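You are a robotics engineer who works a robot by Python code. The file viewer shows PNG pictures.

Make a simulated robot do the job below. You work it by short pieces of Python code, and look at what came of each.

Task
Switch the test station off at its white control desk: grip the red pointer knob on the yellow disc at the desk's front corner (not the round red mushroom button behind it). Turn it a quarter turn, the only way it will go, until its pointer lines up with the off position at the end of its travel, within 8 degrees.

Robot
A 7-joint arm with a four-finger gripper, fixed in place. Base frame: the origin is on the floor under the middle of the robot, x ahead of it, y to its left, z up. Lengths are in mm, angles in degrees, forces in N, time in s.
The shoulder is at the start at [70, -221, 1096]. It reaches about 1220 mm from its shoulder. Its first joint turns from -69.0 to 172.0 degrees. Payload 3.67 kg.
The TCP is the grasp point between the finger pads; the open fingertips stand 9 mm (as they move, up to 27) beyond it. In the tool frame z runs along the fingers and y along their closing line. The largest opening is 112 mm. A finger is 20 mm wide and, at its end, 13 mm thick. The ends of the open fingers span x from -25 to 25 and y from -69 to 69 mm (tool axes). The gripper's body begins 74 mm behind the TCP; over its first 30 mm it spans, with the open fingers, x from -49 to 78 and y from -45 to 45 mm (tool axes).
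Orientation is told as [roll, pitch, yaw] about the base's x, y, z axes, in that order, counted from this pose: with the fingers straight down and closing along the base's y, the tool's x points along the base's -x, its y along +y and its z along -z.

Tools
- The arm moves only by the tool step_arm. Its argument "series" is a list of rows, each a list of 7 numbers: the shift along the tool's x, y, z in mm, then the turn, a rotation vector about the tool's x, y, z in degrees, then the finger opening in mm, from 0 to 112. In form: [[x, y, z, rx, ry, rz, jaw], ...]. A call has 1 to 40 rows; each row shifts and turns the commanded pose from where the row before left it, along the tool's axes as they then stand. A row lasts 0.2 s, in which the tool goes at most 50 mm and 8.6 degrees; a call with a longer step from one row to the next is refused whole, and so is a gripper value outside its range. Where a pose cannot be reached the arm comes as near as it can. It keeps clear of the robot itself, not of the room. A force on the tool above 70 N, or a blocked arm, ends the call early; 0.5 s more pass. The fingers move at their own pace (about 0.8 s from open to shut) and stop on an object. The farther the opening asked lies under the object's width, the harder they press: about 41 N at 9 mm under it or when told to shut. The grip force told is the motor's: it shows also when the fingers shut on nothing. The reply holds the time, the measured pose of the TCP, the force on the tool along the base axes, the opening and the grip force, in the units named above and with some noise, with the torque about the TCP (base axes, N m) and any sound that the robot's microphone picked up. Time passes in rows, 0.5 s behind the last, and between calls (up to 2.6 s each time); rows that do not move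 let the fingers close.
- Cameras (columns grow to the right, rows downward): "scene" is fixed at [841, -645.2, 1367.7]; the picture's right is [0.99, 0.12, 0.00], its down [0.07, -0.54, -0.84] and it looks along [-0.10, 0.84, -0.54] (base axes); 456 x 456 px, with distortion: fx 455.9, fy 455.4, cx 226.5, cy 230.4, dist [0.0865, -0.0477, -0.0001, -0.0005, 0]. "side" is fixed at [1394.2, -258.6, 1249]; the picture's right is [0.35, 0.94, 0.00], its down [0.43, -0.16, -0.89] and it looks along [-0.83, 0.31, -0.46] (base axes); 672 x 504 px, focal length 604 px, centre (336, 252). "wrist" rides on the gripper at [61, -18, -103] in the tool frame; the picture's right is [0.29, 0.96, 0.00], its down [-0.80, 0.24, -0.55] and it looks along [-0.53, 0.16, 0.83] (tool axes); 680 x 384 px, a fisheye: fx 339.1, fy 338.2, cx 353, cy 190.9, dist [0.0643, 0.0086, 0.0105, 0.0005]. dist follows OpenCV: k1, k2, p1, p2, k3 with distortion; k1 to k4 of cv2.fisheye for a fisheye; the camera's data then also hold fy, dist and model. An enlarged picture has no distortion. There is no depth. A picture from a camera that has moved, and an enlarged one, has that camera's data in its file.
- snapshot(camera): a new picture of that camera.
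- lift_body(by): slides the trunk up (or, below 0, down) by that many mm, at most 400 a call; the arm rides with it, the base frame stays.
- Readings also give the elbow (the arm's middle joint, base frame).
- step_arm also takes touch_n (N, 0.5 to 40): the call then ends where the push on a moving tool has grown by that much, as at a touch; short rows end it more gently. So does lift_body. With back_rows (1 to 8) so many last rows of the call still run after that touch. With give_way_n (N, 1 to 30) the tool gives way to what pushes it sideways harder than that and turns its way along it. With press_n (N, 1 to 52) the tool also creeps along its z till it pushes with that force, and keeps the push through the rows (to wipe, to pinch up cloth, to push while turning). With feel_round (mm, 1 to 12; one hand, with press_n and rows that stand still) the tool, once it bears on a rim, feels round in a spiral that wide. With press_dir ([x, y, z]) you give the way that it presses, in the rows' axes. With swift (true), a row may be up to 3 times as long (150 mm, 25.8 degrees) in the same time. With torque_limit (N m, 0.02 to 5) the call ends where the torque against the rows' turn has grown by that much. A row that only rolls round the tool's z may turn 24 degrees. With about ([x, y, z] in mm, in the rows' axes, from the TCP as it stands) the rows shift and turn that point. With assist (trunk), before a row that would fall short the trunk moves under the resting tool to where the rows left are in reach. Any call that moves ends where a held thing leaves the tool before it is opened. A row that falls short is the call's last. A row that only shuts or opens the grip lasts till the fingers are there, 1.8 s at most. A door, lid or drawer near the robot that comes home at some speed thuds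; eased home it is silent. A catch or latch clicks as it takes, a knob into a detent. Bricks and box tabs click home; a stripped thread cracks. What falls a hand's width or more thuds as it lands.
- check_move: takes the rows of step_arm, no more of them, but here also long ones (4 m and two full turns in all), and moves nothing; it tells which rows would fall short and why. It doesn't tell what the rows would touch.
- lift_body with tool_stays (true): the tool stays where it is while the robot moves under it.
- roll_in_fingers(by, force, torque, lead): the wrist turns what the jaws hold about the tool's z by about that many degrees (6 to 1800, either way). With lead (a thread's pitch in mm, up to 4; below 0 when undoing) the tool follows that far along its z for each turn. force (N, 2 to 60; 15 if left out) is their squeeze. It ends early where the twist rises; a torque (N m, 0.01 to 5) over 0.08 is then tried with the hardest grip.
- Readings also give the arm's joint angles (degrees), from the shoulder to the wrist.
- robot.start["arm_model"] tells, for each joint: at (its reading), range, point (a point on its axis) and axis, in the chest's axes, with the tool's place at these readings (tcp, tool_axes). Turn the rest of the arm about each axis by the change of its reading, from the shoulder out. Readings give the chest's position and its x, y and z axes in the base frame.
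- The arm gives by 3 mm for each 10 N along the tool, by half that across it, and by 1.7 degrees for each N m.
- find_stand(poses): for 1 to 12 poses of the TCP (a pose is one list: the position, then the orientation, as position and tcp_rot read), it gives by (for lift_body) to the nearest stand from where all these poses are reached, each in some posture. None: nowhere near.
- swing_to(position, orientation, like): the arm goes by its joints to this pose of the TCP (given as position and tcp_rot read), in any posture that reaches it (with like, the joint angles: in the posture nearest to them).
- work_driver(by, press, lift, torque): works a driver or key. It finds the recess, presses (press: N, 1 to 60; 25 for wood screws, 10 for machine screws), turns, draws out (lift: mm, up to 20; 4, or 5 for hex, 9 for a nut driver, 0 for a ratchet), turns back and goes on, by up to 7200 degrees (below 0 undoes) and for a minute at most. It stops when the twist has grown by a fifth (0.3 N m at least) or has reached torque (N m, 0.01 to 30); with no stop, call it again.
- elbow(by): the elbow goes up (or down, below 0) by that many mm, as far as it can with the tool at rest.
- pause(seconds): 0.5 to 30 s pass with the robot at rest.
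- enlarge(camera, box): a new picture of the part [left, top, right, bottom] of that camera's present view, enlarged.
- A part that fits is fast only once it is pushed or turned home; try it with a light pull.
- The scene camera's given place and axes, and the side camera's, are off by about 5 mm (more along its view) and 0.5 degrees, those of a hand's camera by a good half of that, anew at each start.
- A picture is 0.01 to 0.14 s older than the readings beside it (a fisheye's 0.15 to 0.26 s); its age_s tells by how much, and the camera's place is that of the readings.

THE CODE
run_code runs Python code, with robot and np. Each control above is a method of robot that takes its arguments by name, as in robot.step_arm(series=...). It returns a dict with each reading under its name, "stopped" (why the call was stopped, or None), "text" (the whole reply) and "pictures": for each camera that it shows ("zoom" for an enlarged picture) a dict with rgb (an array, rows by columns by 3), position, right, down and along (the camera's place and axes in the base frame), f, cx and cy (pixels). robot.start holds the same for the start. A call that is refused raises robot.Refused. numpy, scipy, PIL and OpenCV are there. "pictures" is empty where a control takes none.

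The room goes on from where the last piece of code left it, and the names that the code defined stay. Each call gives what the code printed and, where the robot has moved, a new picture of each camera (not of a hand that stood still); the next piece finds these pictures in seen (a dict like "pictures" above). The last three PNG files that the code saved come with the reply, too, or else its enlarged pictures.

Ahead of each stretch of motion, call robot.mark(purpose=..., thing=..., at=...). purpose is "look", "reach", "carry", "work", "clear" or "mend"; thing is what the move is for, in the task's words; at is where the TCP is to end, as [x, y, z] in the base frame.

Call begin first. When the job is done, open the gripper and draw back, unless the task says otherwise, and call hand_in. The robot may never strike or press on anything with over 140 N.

Request:
begin()

```text
The code runs in /workdir/runs/start0.
clock: 0.0
position: [362.1, 250.0, 1068.7]
tcp_rot: [0.0, 0.0, 0.0]
ft_force: [-0.1, -0.9, -0.1]
torque: [0.0, 0.02, -0.01]
opening: 112.0
grip_force: 0.1
joint angles: [125.8, 1.6, 88.5, 116.7, 122.6, 74.5, -70.0]
elbow: [492.2, -198.9, 1398.0]
trunk travel left (down, up): [-544.0, 296.0]
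chest position: [-0.4, 0.2, 1096.3]
chest axes: [[1.0, 0.0, -0.0002], [0.0, 1.0, 0.0001], [0.0002, -0.0001, 1.0]]
at 0 s; pictures: scene, wrist, side
```

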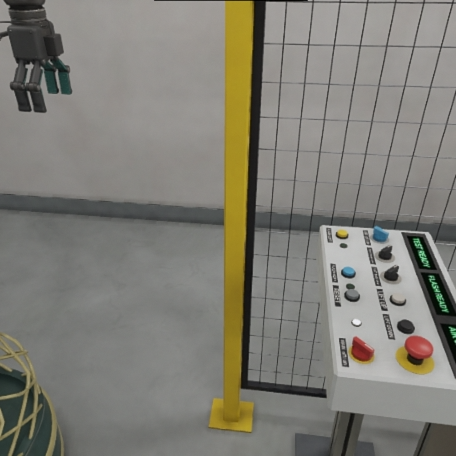

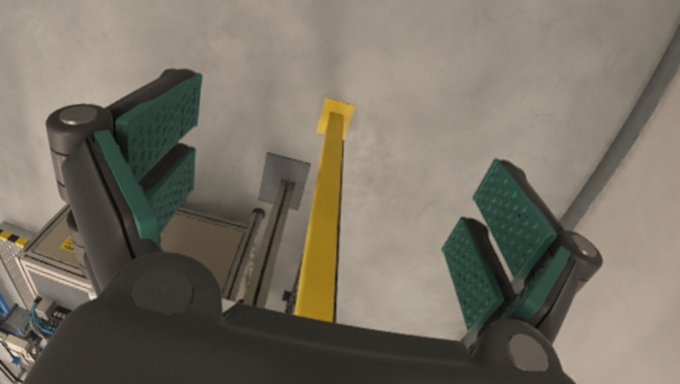

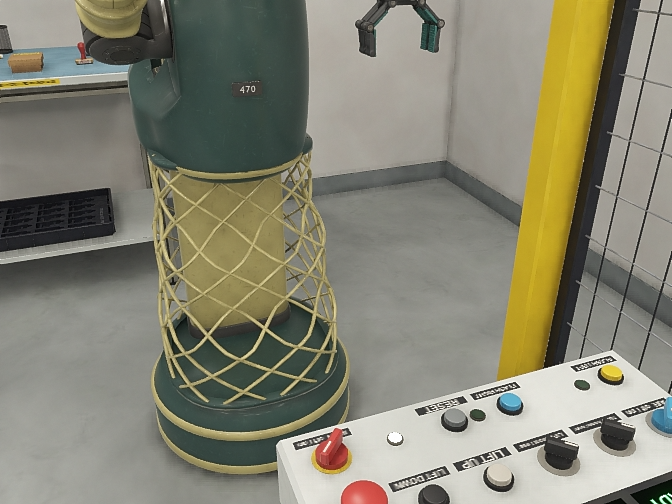

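```python
print(robot.start.keys())
print(robot.start["arm_model"])
from PIL import Image
z1=robot.enlarge(camera="scene",box=[325,312,401,388])
z2=robot.enlarge(camera="side",box=[275,400,387,490])
z3=robot.enlarge(camera="scene",box=[300,210,456,430])
for i,z in enumerate([z1,z2,z3]):
    p=z["pictures"]["zoom"]; print({k:v for k,v in p.items() if k!='rgb'},p['rgb'].shape)
    Image.fromarray(p['rgb']).save(f"z{i}.png")
```

```text
dict_keys(['stopped', 'text', 'clock', 'position', 'tcp_rot', 'ft_force', 'torque', 'opening', 'grip_force', 'joint angles', 'elbow', 'trunk travel left (down, up)', 'chest position', 'chest axes', 'pictures', 'arm_model'])
{'at': [125.78, 1.58, 88.47, 116.68, 122.64, 74.49, -69.97], 'range': [[-66.0, 170.0], [-23.0, 147.0], [-147.0, 147.0], [2.0, 144.0], [-164.0, 164.0], [-115.0, 115.0], [-172.0, 172.0]], 'point': [[69.8, -136.1, 0.1], [69.8, -221.4, 0.1], [196.3, -225.7, 91.3], [492.9, -199.2, 303.9], [469.3, -44.6, 281.8], [361.5, 250.8, 194.5], [361.5, 250.8, 139.5]], 'axis': [[0.0, -1.0, 0.0001], [0.5848, -0.0001, -0.8112], [0.8109, -0.0276, 0.5846], [-0.584, 0.0268, 0.8113], [-0.3301, 0.9052, -0.2675], [-0.9395, -0.3426, -0.0001], [0.0001, -0.0002, -1.0]], 'slides': [False, False, False, False, False, False, False], 'tcp': [361.6, 250.8, -27.0], 'tool_axes': [[-1.0, -0.0002, -0.0001], [-0.0002, 1.0, -0.0002], [0.0001, -0.0002, -1.0]]}
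{'position': array([ 841. , -645.2, 1367.7]), 'right': array([0.9927, 0.121 , 0.    ]), 'down': array([ 0.0652, -0.5353, -0.8421]), 'along': array([-0.1019,  0.8359, -0.5393]), 'f': 2763.5, 'cx': -589.3, 'cy': -488.9, 'age_s': 0.036} (456, 456, 3)
{'position': array([1394.2, -258.6, 1249. ]), 'right': array([0.3544, 0.9351, 0.    ]), 'down': array([ 0.431 , -0.1634, -0.8874]), 'along': array([-0.8298,  0.3145, -0.461 ]), 'f': 3385.1, 'cx': 364.0, 'cy': -828.8, 'age_s': 0.034} (504, 672, 3)
{'position': array([ 841. , -645.2, 1367.7]), 'right': array([0.9927, 0.121 , 0.    ]), 'down': array([ 0.0652, -0.5353, -0.8421]), 'along': array([-0.1019,  0.8359, -0.5393]), 'f': 957.7, 'cx': -19.0, 'cy': 42.7, 'age_s': 0.036} (456, 456, 3)
at 0 s; pictures: z0.png, z1.png, z2.png
```

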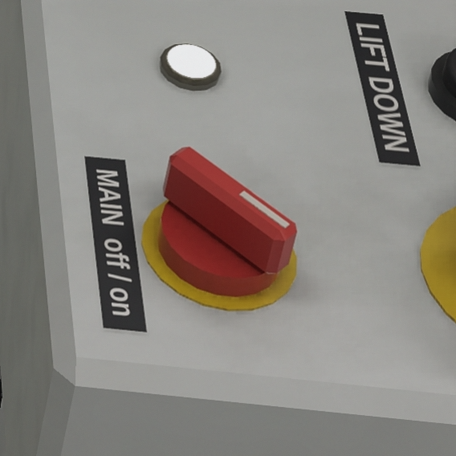

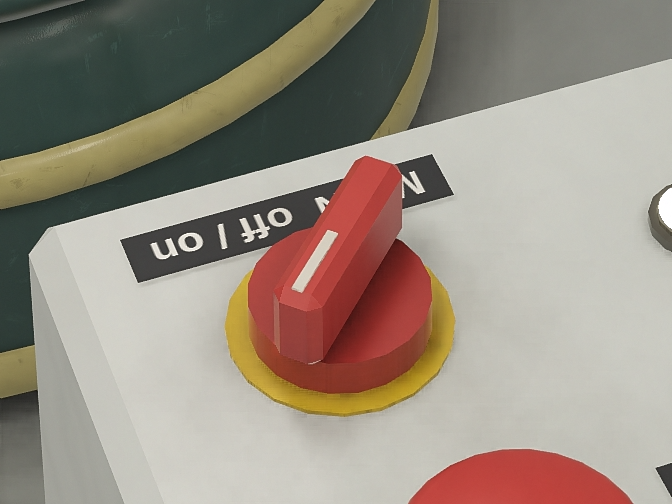

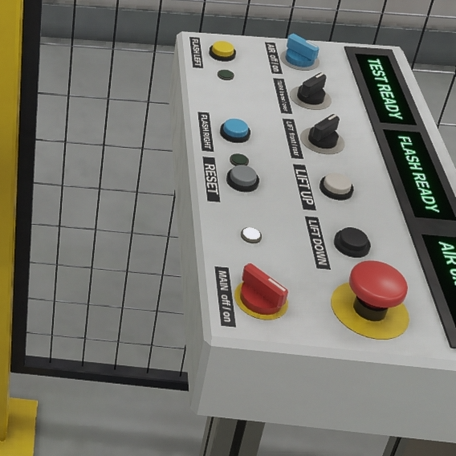

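```python
A=z1["pictures"]["zoom"];B=z2["pictures"]["zoom"];C=z3["pictures"]["zoom"]
def ray(p,uv):
    d=np.array(p['right'])*(uv[0]-p['cx'])/p['f']+np.array(p['down'])*(uv[1]-p['cy'])/p['f']+np.array(p['along'])
    return np.array(p['position'],float),d/np.linalg.norm(d)
def tri(*obs):
    M=np.zeros((3,3));b=np.zeros(3);R=[]
    for p,uv in obs:
        o,d=ray(p,uv);P=np.eye(3)-np.outer(d,d);M+=P;b+=P@o;R.append((o,P))
    X=np.linalg.solve(M,b)
    return X,[round(float(np.linalg.norm(P@(X-o))),1) for o,P in R]
def proj(p,X):
    v=np.array(X)-np.array(p['position']);z=v@p['along']
    return np.stack([p['cx']+p['f']*(v@p['right'])/z,p['cy']+p['f']*(v@p['down'])/z],-1)
np.set_printoptions(precision=3,suppress=True)
pts={'s_in':((242,194),(331,232)),'s_out':((287,224),(298,291)),'l1':((85,156),(433,154)),'l2':((125,159),(454,195)),'l3':((147,332),(137,282)),'l4':((104,328),(121,239))}
for k,(a,b) in pts.items(): print(k,*tri((A,a),(B,b)))
z4=robot.enlarge(camera="side",box=[380,330,672,504]);D=z4["pictures"]["zoom"]
z5=robot.enlarge(camera="scene",box=[315,220,405,310]);E=z5["pictures"]["zoom"]
z6=robot.enlarge(camera="side",box=[330,384,490,504]);F=z6["pictures"]["zoom"]
for n,p in (('d',D),('e',E),('f',F)): Image.fromarray(p['rgb']).resize((p['rgb'].shape[1]*2,p['rgb'].shape[0]*2),Image.LANCZOS).save(n+'.png')
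```

```text
s_in [ 995.02  -112.474  827.826] [1.4, 1.4]
s_out [1005.255 -121.931  827.819] [1.6, 1.6]
l1 [960.564 -79.821 803.784] [1.6, 1.6]
l2 [971.461 -79.996 803.928] [1.8, 1.8]
l3 [ 971.353 -140.126  803.636] [1.3, 1.3]
l4 [ 960.467 -139.775  803.376] [1.2, 1.2]
at 0 s; pictures: d.png, e.png, f.png
```

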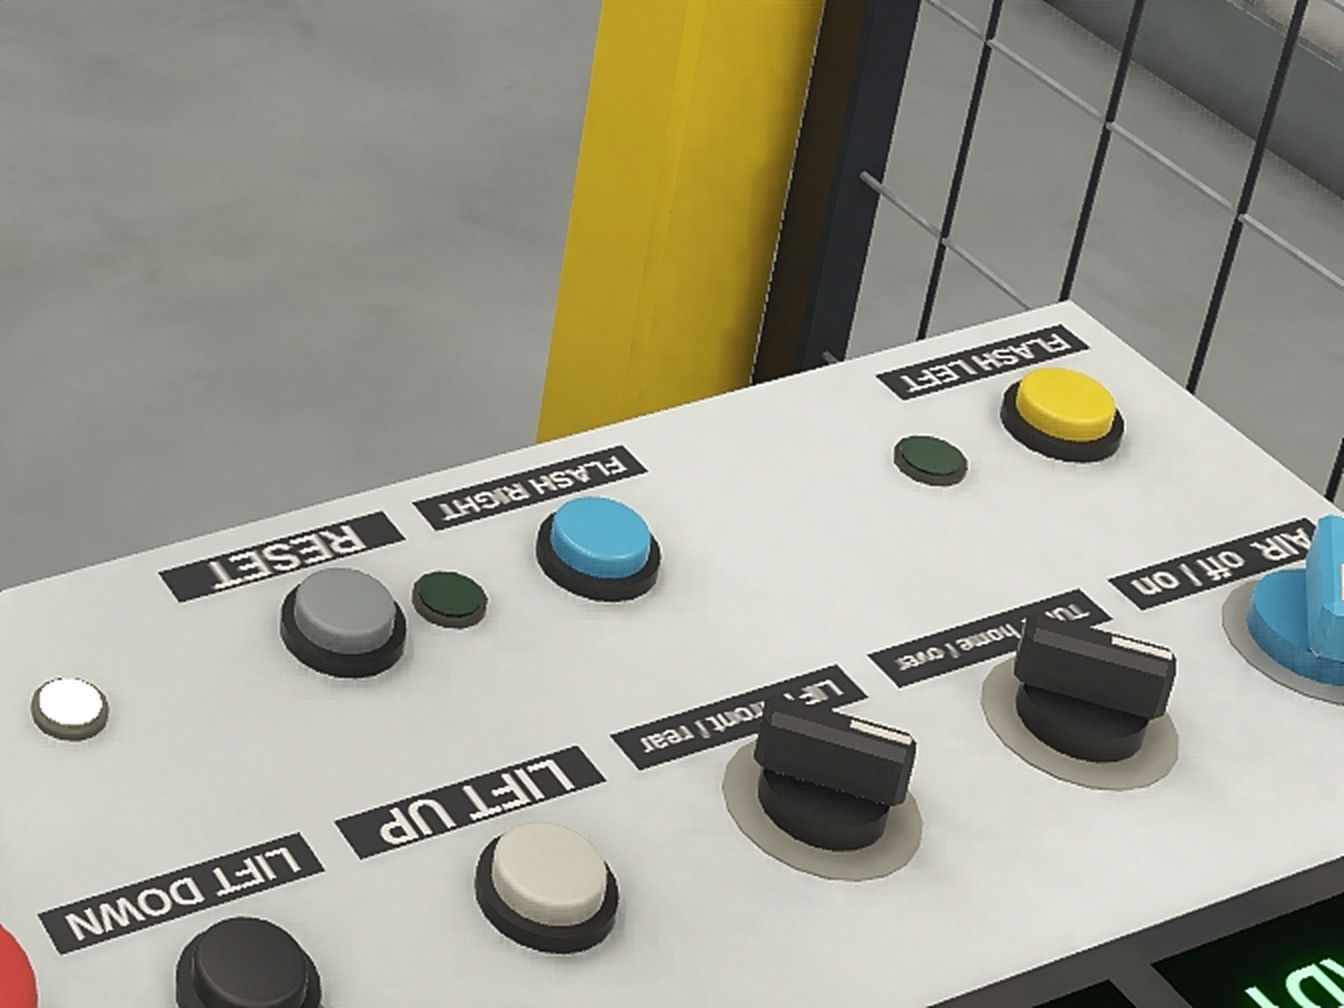

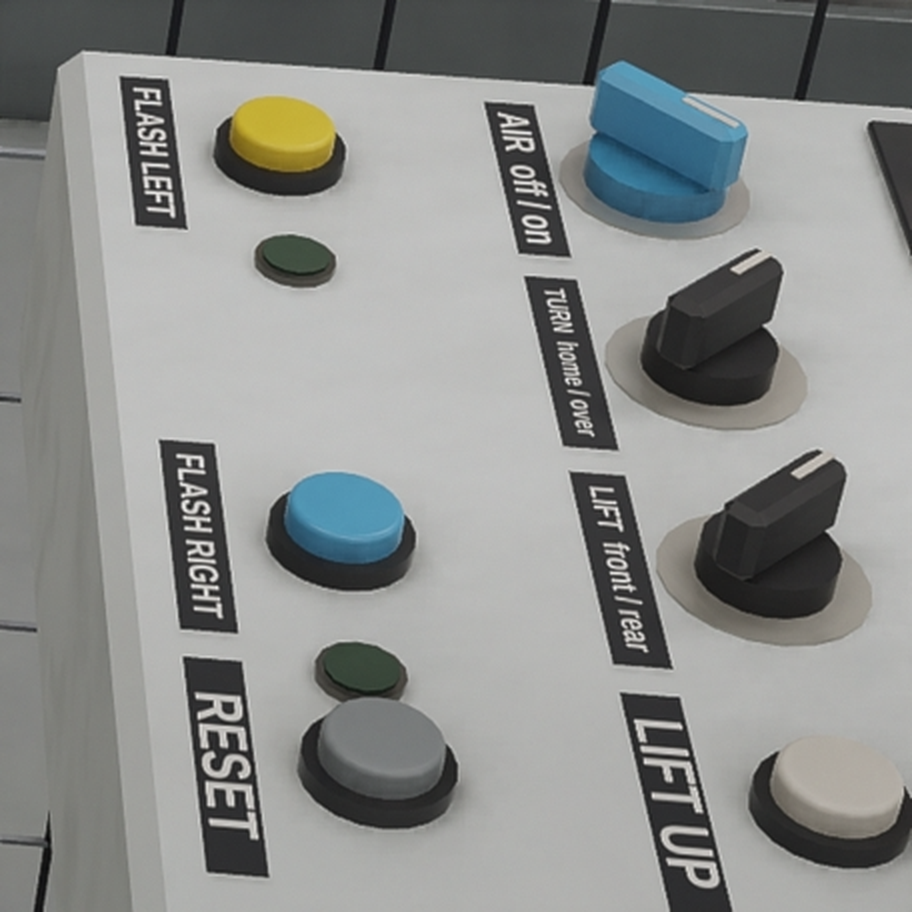

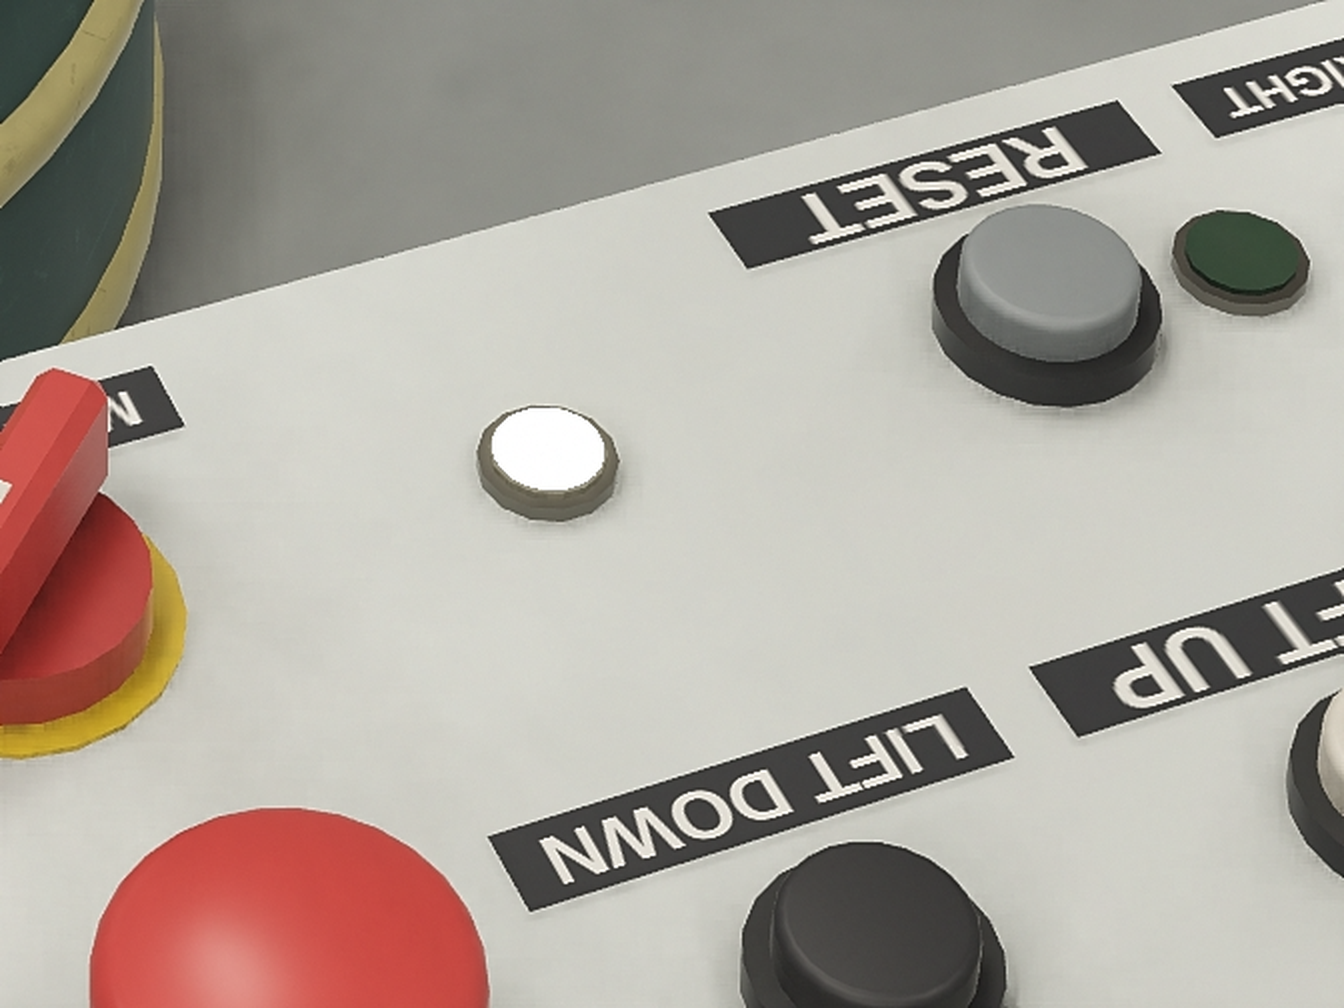

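```python
h=lambda a:(a[0]/2-0.25,a[1]/2-0.25)
print('flashleft',*tri((E,h((120,76))),(D,h((1064,324)))))
print('flashleft',*tri((E,h((187,229))),(D,h((898,399)))))
print('reset',*tri((E,h((268,877))),(D,h((179,602)))))
print('lift fr',*tri((E,h((672,669))),(D,h((638,770)))))
print('air',*tri((E,h((570,256))),(D,h((1139,609)))))
print('liftdown',*tri((A,(420,165)),(F,h((530,911)))))
print('liftdown',*tri((A,(345,12)),(F,h((967,688)))))
def onz(p,uv,z):
    o,d=ray(p,uv);return o+d*(z-o[2])/d[2]
import cv2
def rect(p,z,c=(992,-110),r=50,s=8):
    n=2*r*s
    g=(np.arange(n)-n/2)/s
    # picture up = +x, right = -y
    X=c[0]-g[:,None]+0*g[None,:];Y=c[1]-g[None,:]+0*g[:,None]
    uv=proj(p,np.stack([X,Y,np.full_like(X,z)],-1)).astype(np.float32)
    im=cv2.remap(np.ascontiguousarray(p['rgb']),uv[...,0],uv[...,1],cv2.INTER_LINEAR)
    for k in range(0,n,10*s):
        cv2.line(im,(k,0),(k,n),(0,255,255) if k==n//2 else (0,120,255),1);cv2.line(im,(0,k),(n,k),(0,255,255) if k==n//2 else (0,120,255),1)
    return im
Image.fromarray(np.vstack([np.hstack([rect(A,z,r=30,s=10),rect(B,z,r=30,s=10)]) for z in (804,827.8)])).save('r.png')
G=robot.enlarge(camera="scene",box=[375,310,451,386])["pictures"]["zoom"]
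H=robot.enlarge(camera="scene",box=[0,30,90,120])["pictures"]["zoom"]
I=robot.enlarge(camera="side",box=[345,0,457,84])["pictures"]["zoom"]
Image.fromarray(G['rgb']).resize((912,912),Image.LANCZOS).save('g.png')
im=Image.new('RGB',(456+672,504));im.paste(Image.fromarray(H['rgb']),(0,0));im.paste(Image.fromarray(I['rgb']),(456,0))
im=np.array(im.resize((2256,1008),Image.LANCZOS))
P0=np.array(robot.start['position'])
for sx in(-25,-5,5,25):
    for sy in(-69,-56,56,69):
        X=P0+[sx,sy,-9]
        for p,o in((H,0),(I,456)):
            u=proj(p,X);cv2.circle(im,(int(2*(u[0]+o)),int(2*u[1])),4,(255,0,0),-1)
Image.fromarray(im).save('h.png')
```

```text
flashleft [960.781 261.026 805.563] [2.8, 2.8]
flashleft [971.185 198.572 806.557] [2.9, 2.9]
reset [971.144  -4.063 804.655] [2.0, 2.0]
lift fr [1051.552   62.771  805.47 ] [2.2, 2.2]
air [1051.395  198.536  806.423] [2.8, 2.8]
liftdown [1051.732  -72.751  804.614] [1.5, 1.5]
liftdown [1041.014  -12.919  804.58 ] [1.7, 1.7]
at 0 s; pictures: r.png, g.png
```

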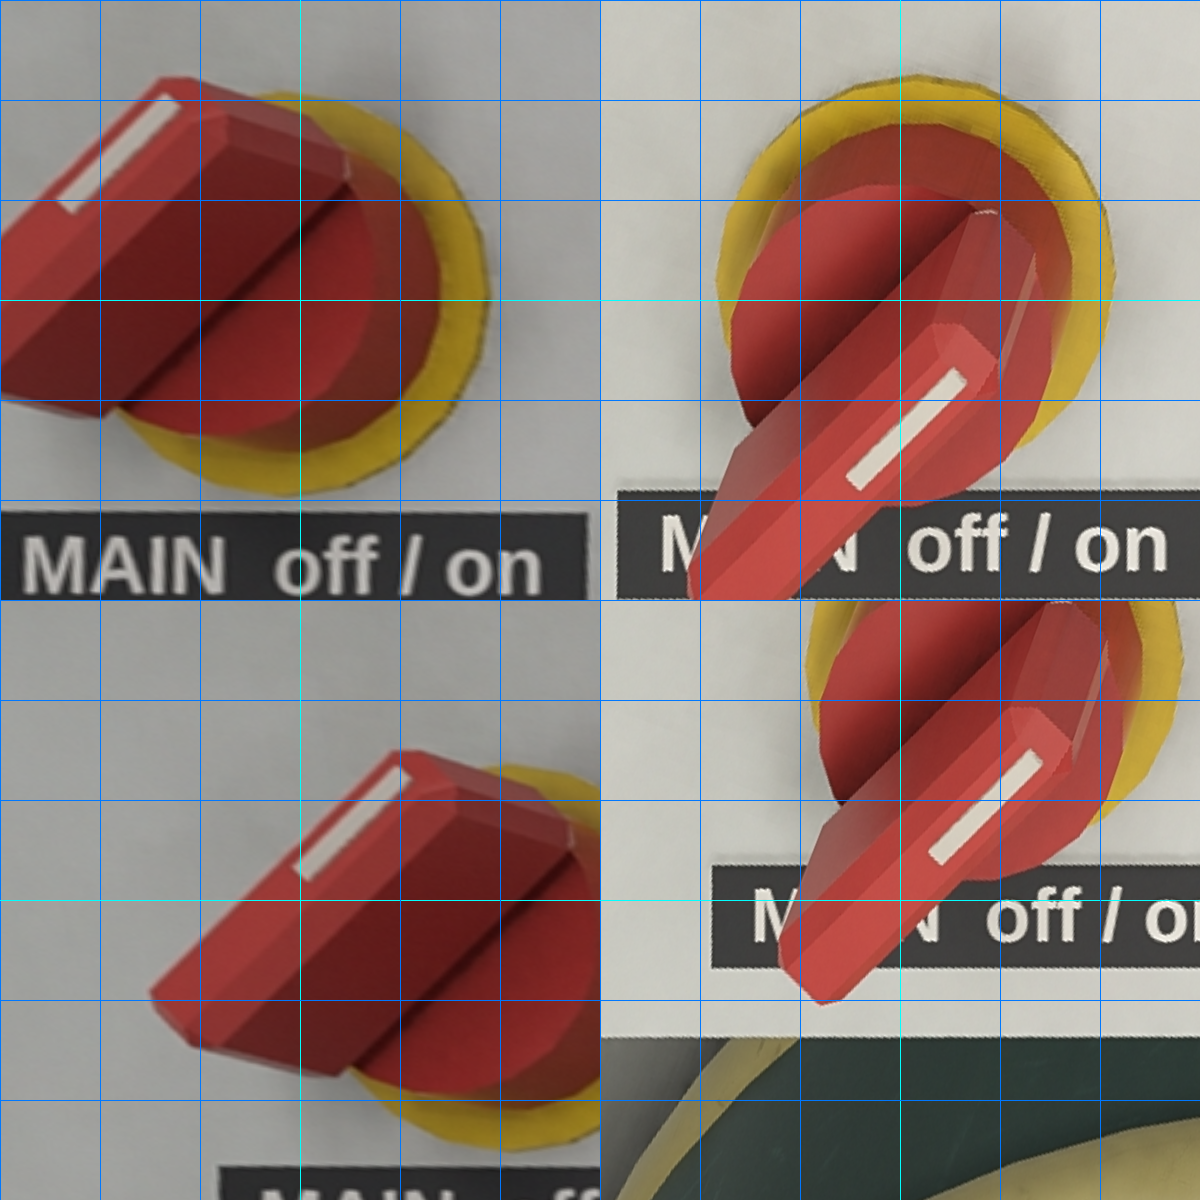

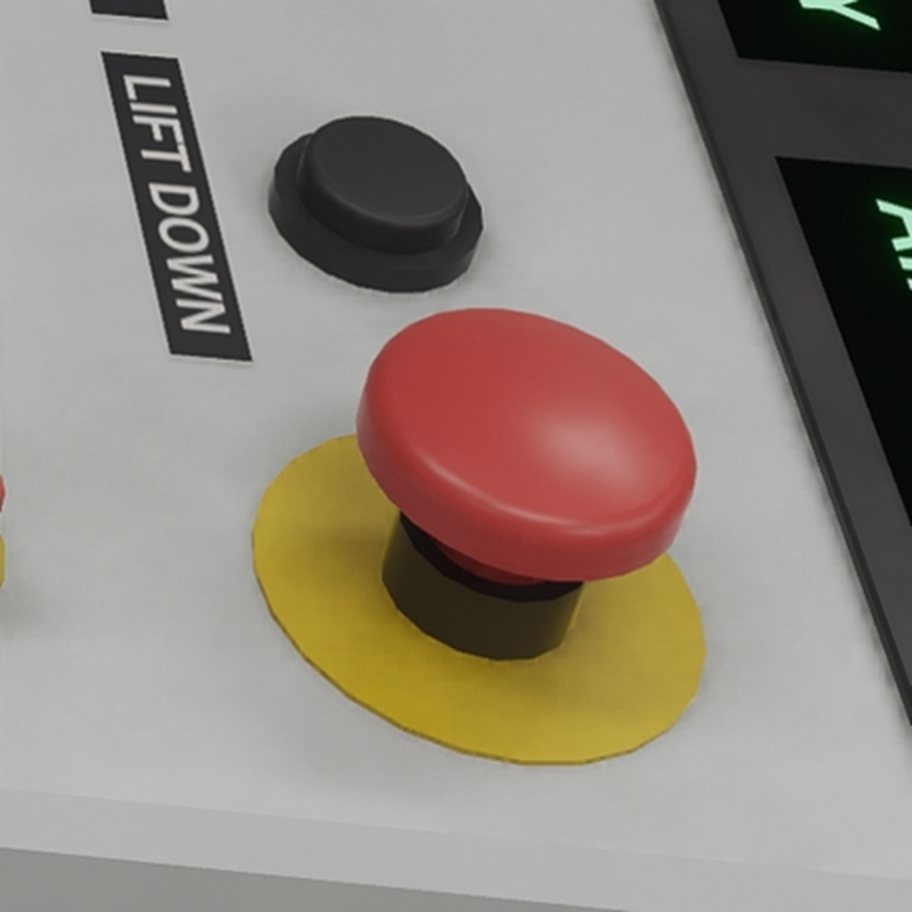

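View /workdir/runs/start0/h.png

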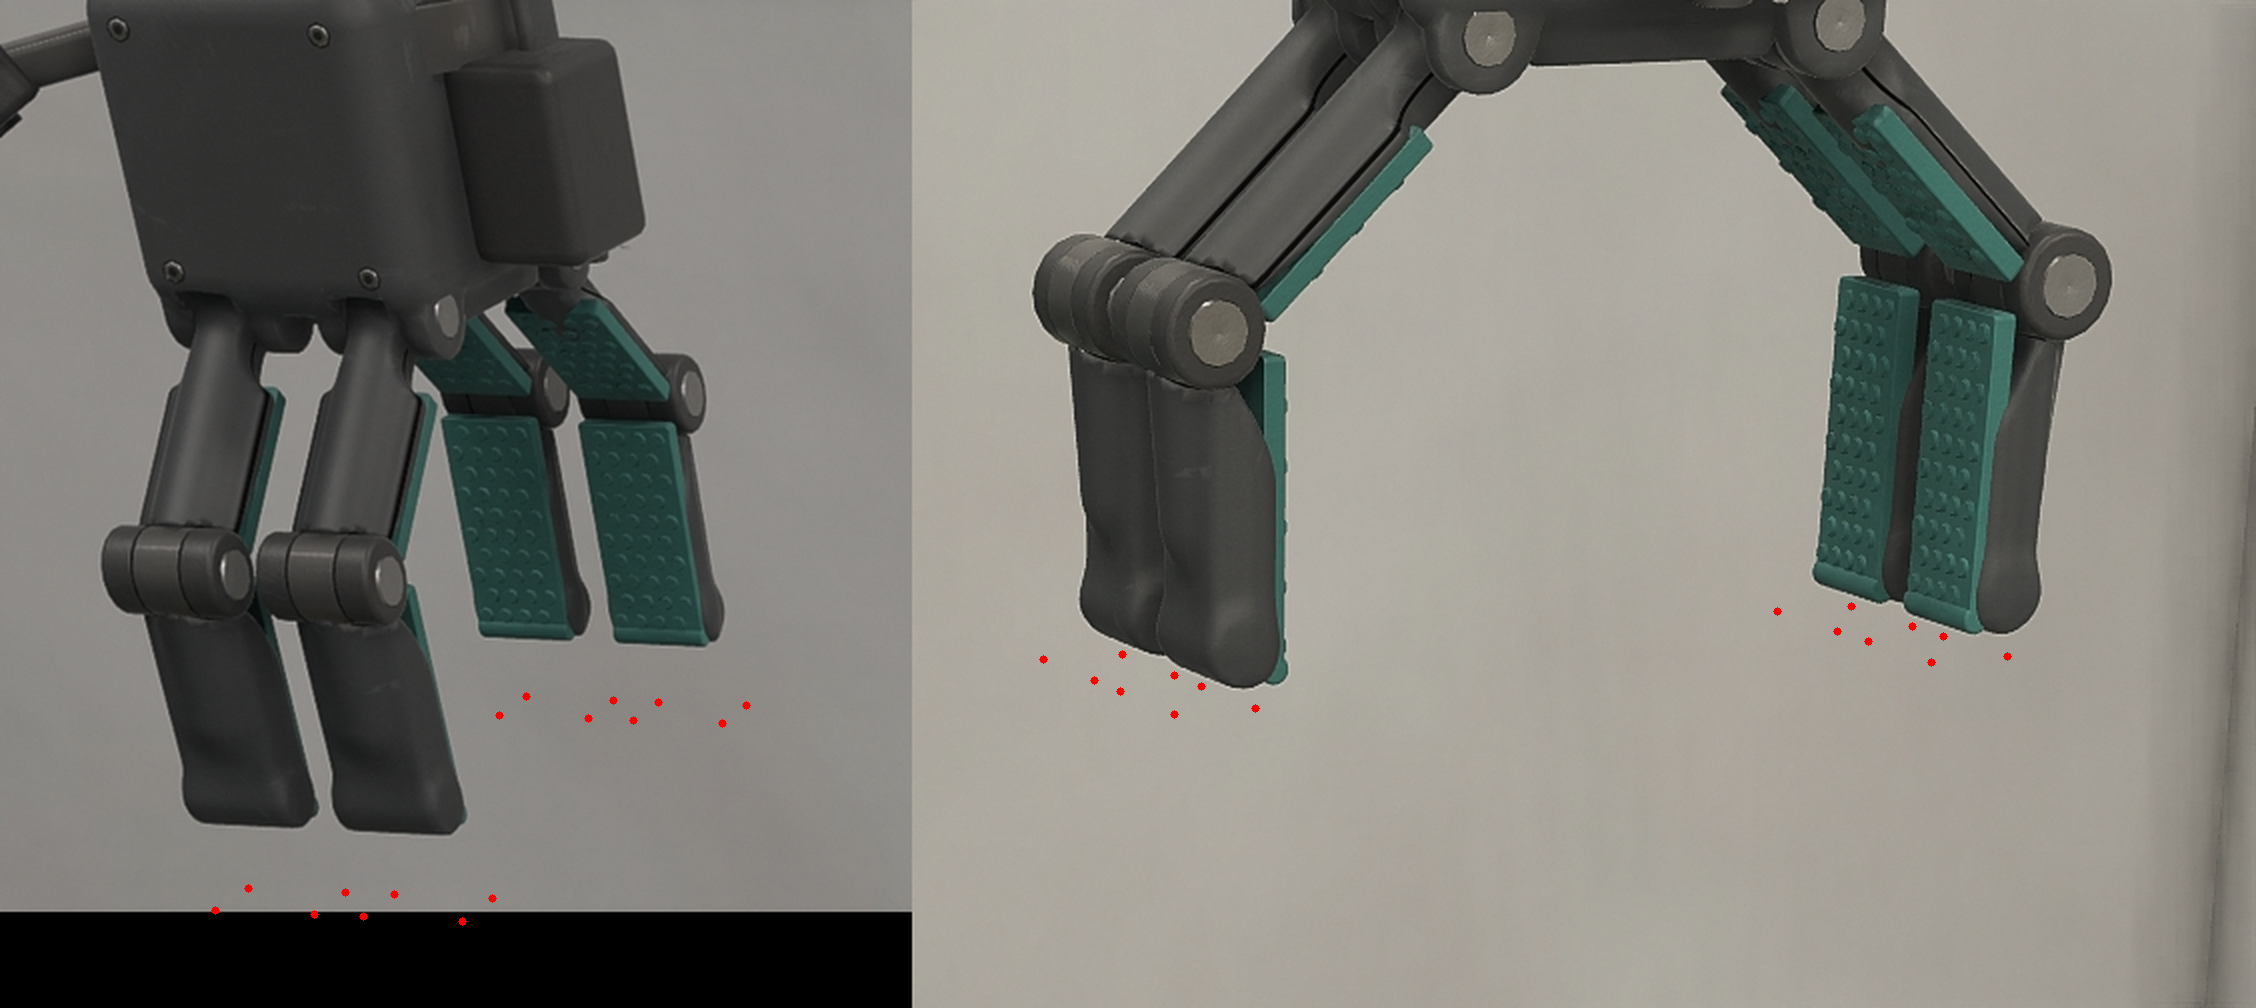

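```python
J=robot.enlarge(camera="scene",box=[140,0,320,60])["pictures"]["zoom"]
Image.fromarray(J['rgb']).resize((1368,1368),Image.LANCZOS).save('j.png')
W=robot.start['pictures']['wrist'];print({k:v for k,v in W.items() if k!='rgb'})
Image.fromarray(W['rgb']).resize((1360,768),Image.LANCZOS).save('w.png')
S=robot.start['pictures']['scene']
print('post foot',onz(S,(231,415),0))
for y in (100,200,250,300):
    for u in (155,308):
        o,d=ray(S,(u,4));print(y,u,o+d*(y-o[1])/d[1])
print('mush foot',onz(G,h((480,598)),804),'top',[onz(G,h((530,420)),z) for z in (835,840,845)])
from scipy.spatial.transform import Rotation as Rot, Slerp
R0=np.diag([-1.,1,-1])
def Rof(rpy): return Rot.from_euler('xyz',rpy,degrees=True).as_matrix()@R0
def rows_for(p,R,way):
    rows=[];p=np.array(p,float)
    for q,Q,j in way:
        rows.append([*(R.T@(np.array(q)-p)),*Rot.from_matrix(R.T@Q).as_rotvec(degrees=True),j]);p=np.array(q,float);R=Q
    return [[float(v) for v in r] for r in rows]
way=[((993,-110,890),Rof([0,0,-45]),40),((993,-110,830),Rof([0,0,-45]),40),((993,-110,830),Rof([0,0,50]),40),((993,-110,950),Rof([0,0,50]),40)]
print(robot.check_move(series=rows_for(P0,R0,way))['text'])
print(robot.find_stand(poses=[[993,-110,830,0,0,-45],[993,-110,830,0,0,45]])['text'])
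```

```text
{'position': array([ 301.2,  233.3, 1172.8]), 'right': array([-0.288,  0.958, -0.001]), 'down': array([0.797, 0.24 , 0.554]), 'along': array([ 0.531,  0.159, -0.833]), 'f': 339.1, 'cx': 353.0, 'cy': 190.9, 'fy': 338.2, 'dist': array([0.064, 0.009, 0.011, 0.001]), 'model': 'fisheye', 'age_s': 0.173}
post foot [738.919 318.638   0.   ]
100 155 [ 641.432  100.    1284.345]
100 308 [ 869.647  100.    1287.358]
200 155 [ 614.652  200.    1273.159]
200 308 [ 873.491  200.    1276.576]
250 155 [ 601.262  250.    1267.566]
250 308 [ 875.413  250.    1271.186]
300 155 [ 587.871  300.    1261.973]
300 308 [ 877.335  300.    1265.795]
mush foot [1073.608 -110.075  804.   ] top [array([1073.665, -108.163,  835.   ]), array([1071.481, -113.203,  840.   ]), array([1069.297, -118.244,  845.   ])]
would fall short: row 3, 4 (row 3: joint 7 at its end (1 is at the shoulder); short by 1.0 mm and 23.0 degrees; another posture of the arm reaches the last pose; with assist the robot looks for a place from which the rows are in reach)
by: 0.0
at 0 s; pictures: scene, wrist, side, j.png, w.png
```

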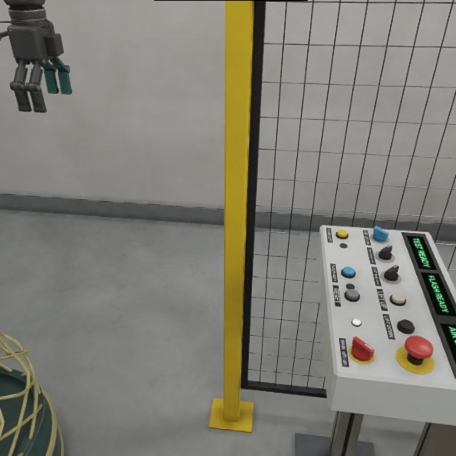

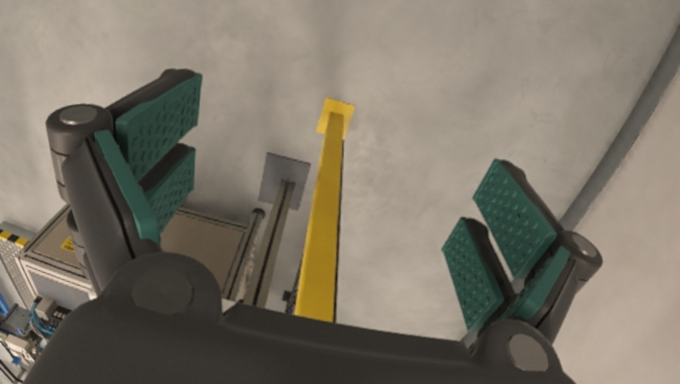

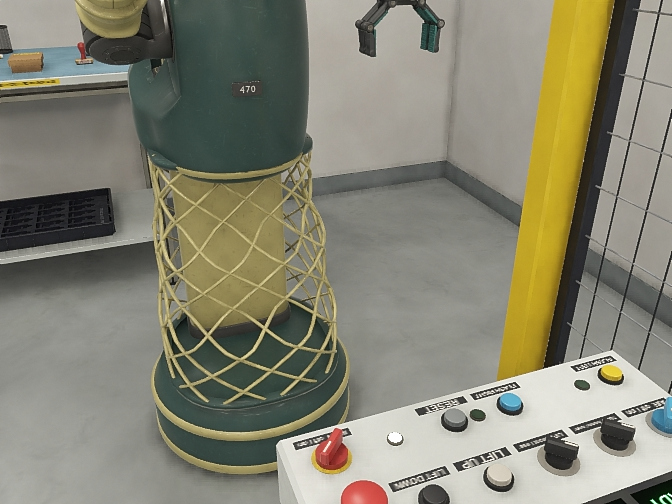

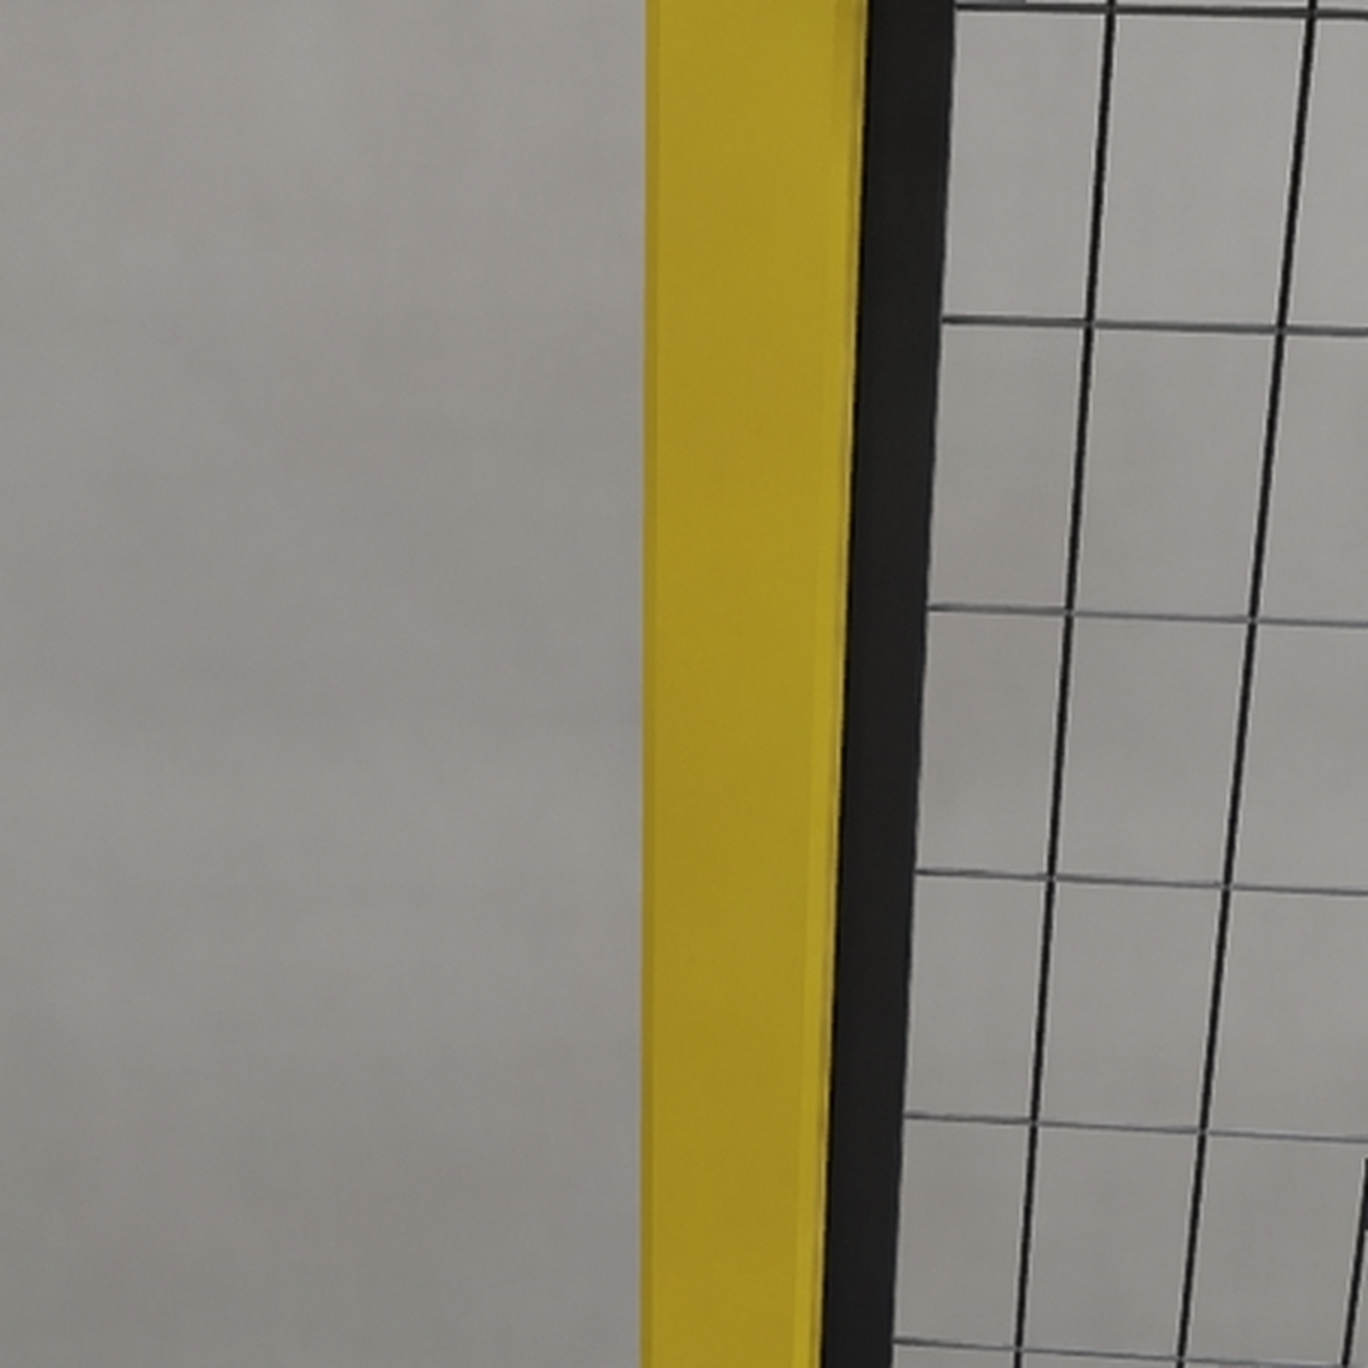

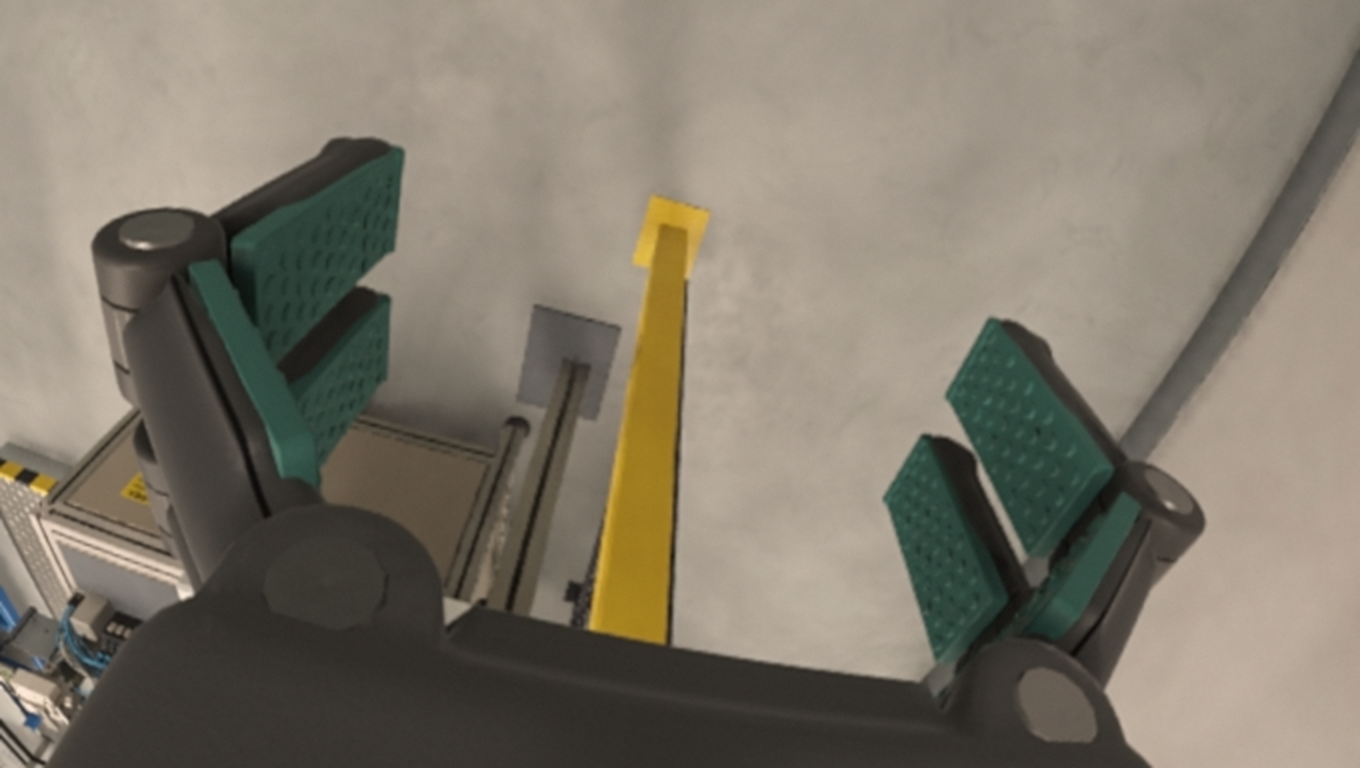

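```python
def prof(n,r=3):
    v=np.ones(n);v[:r]=np.arange(1,r+1)/(r+1);v[-r:]=v[:r][::-1];return np.cumsum(v)/v.sum()
N=31
hov=np.array([993,-110,882.])
c=[P0,P0+[170,-200,-10],hov+[-60,0,150],hov]
t=np.linspace(0,1,2000)[:,None]
cur=(1-t)**3*c[0]+3*t*(1-t)**2*c[1]+3*t*t*(1-t)*c[2]+t**3*c[3]
L=np.r_[0,np.cumsum(np.linalg.norm(np.diff(cur,axis=0),axis=1))]
v=np.ones(N);v[:3]=[.25,.5,.75];v[-7:]=np.linspace(.88,.15,7);s=np.cumsum(v)/v.sum()
ya=np.r_[prof(N-1,3),1]*-225
way=[(np.array([np.interp(s[i]*L[-1],L,cur[:,k]) for k in range(3)]),Rof([0,0,ya[i]]),112 if i<12 else max(36,112-(i-11)*12)) for i in range(N)]
rows=rows_for(P0,R0,way)
print(np.array(rows).round(1))
ext=way+[((993,-110,830),Rof([0,0,-225]),36),((993,-110,830),Rof([0,0,-125]),36),((993,-110,950),Rof([0,0,-125]),36)]
r=robot.check_move(series=rows_for(P0,R0,ext));print(r['text'],r.keys())
```

```text
[[ -4.9  -5.7   0.3   0.    0.    2.1 112. ]
 [-10.4 -10.8   0.6   0.    0.    4.2 112. ]
 [-17.2 -14.4   1.    0.    0.    6.2 112. ]
 [-25.6 -15.6   1.4   0.    0.    8.3 112. ]
 [-28.  -10.6   1.6   0.    0.    8.3 112. ]
 [-29.5  -5.4   1.7   0.    0.    8.3 112. ]
 [-30.   -0.2   2.    0.    0.    8.3 112. ]
 [-29.5   5.    2.2   0.    0.    8.3 112. ]
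 [-28.2   9.9   2.4   0.    0.    8.3 112. ]
 [-26.2  14.5   2.7   0.    0.    8.3 112. ]
 [-23.4  18.6   3.    0.    0.    8.3 112. ]
 [-20.   22.1   3.3   0.    0.    8.3 112. ]
 [-16.1  25.1   3.7   0.    0.    8.3 100. ]
 [-11.8  27.3   4.1   0.    0.    8.3  88. ]
 [ -7.3  28.8   4.5   0.    0.    8.3  76. ]
 [ -2.5  29.5   5.    0.    0.    8.3  64. ]
 [  2.2  29.4   5.6   0.    0.    8.3  52. ]
 [  6.8  28.6   6.2   0.    0.    8.3  40. ]
 [ 11.3  26.9   7.    0.    0.    8.3  36. ]
 [ 15.3  24.6   7.9   0.    0.    8.3  36. ]
 [ 18.9  21.6   8.9   0.    0.    8.3  36. ]
 [ 21.8  18.   10.2   0.    0.    8.3  36. ]
 [ 23.9  13.8  11.8   0.    0.    8.3  36. ]
 [ 25.    9.3  13.8   0.    0.    8.3  36. ]
 [ 21.9   4.1  14.2   0.    0.    8.3  36. ]
 [ 17.8   0.1  14.2   0.    0.    8.3  36. ]
 [ 13.2  -2.4  13.6   0.    0.    8.3  36. ]
 [  8.8  -3.4  12.2   0.    0.    6.3  36. ]
 [  5.3  -3.1  10.1   0.    0.    4.2  36. ]
 [  2.8  -2.2   7.3   0.    0.    2.1  36. ]
 [  1.3  -1.2   4.1   0.    0.    0.   36. ]]
every row is in reach dict_keys(['stopped', 'text', 'every row is in reach', 'pictures'])
at 0 s; pictures: scene, wrist, side
```

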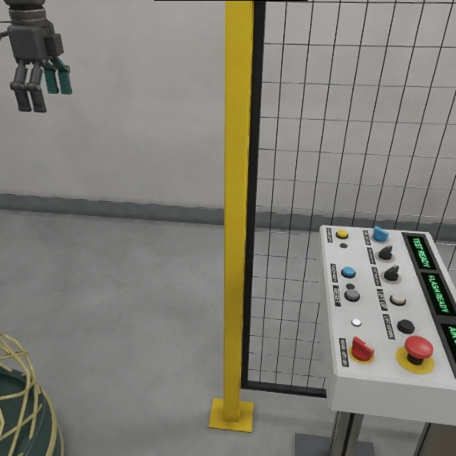

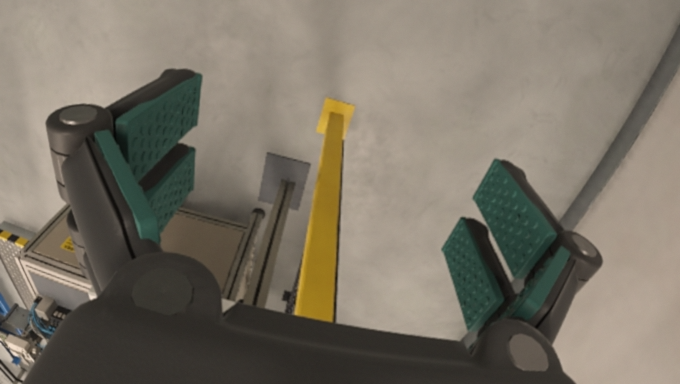

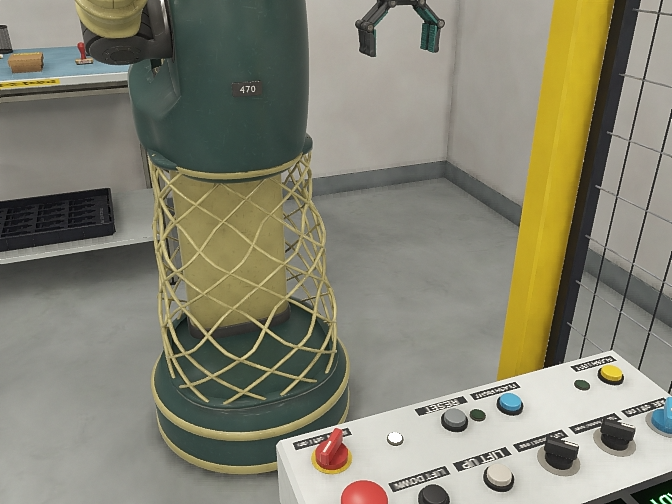

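```python
robot.mark(purpose="reach",thing="red pointer knob",at=hov.tolist())
r=robot.step_arm(series=rows);print(r['text'])
cmdP,cmdR=way[-1][0],way[-1][1]
A2=robot.enlarge(camera="scene",box=[315,270,425,380])["pictures"]["zoom"]
B2=robot.enlarge(camera="side",box=[235,335,435,485])["pictures"]["zoom"]
W2=robot.enlarge(camera="wrist",box=[240,60,480,240])["pictures"]["zoom"]
for n,p in (('a2',A2),('b2',B2),('w2',W2)): Image.fromarray(p['rgb']).resize((p['rgb'].shape[1]*2,p['rgb'].shape[0]*2),Image.LANCZOS).save(n+'.png')
print({k:v for k,v in W2.items() if k!='rgb'})
```

```text
clock: 6.7
position: [993.4, -108.8, 880.3]
tcp_rot: [0.1, -0.2, 135.1]
ft_force: [1.2, 0.2, 0.4]
torque: [0.0, -0.01, 0.0]
opening: 35.5
grip_force: 0.0
joint angles: [110.8, 7.4, 34.7, 52.0, 142.3, 68.6, 68.0]
elbow: [565.7, -268.7, 1254.3]
joints allow a turn about the tool's z of: [110.0, -250.0]
trunk travel left (down, up): [-544.0, 296.0]
chest position: [-0.5, 0.2, 1096.6]
chest axes: [[1.0, 0.0, -0.0001], [0.0, 1.0, 0.0001], [0.0001, -0.0001, 1.0]]
{'position': array([1049. , -137.9,  983.2]), 'right': array([-0.47 , -0.882,  0.003]), 'down': array([-0.732,  0.392,  0.558]), 'along': array([-0.493,  0.261, -0.83 ]), 'f': 889.5, 'cx': 318.6, 'cy': 458.9, 'age_s': 0.169}
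at 7 s; pictures: scene, wrist, side, a2.png, b2.png, w2.png
```

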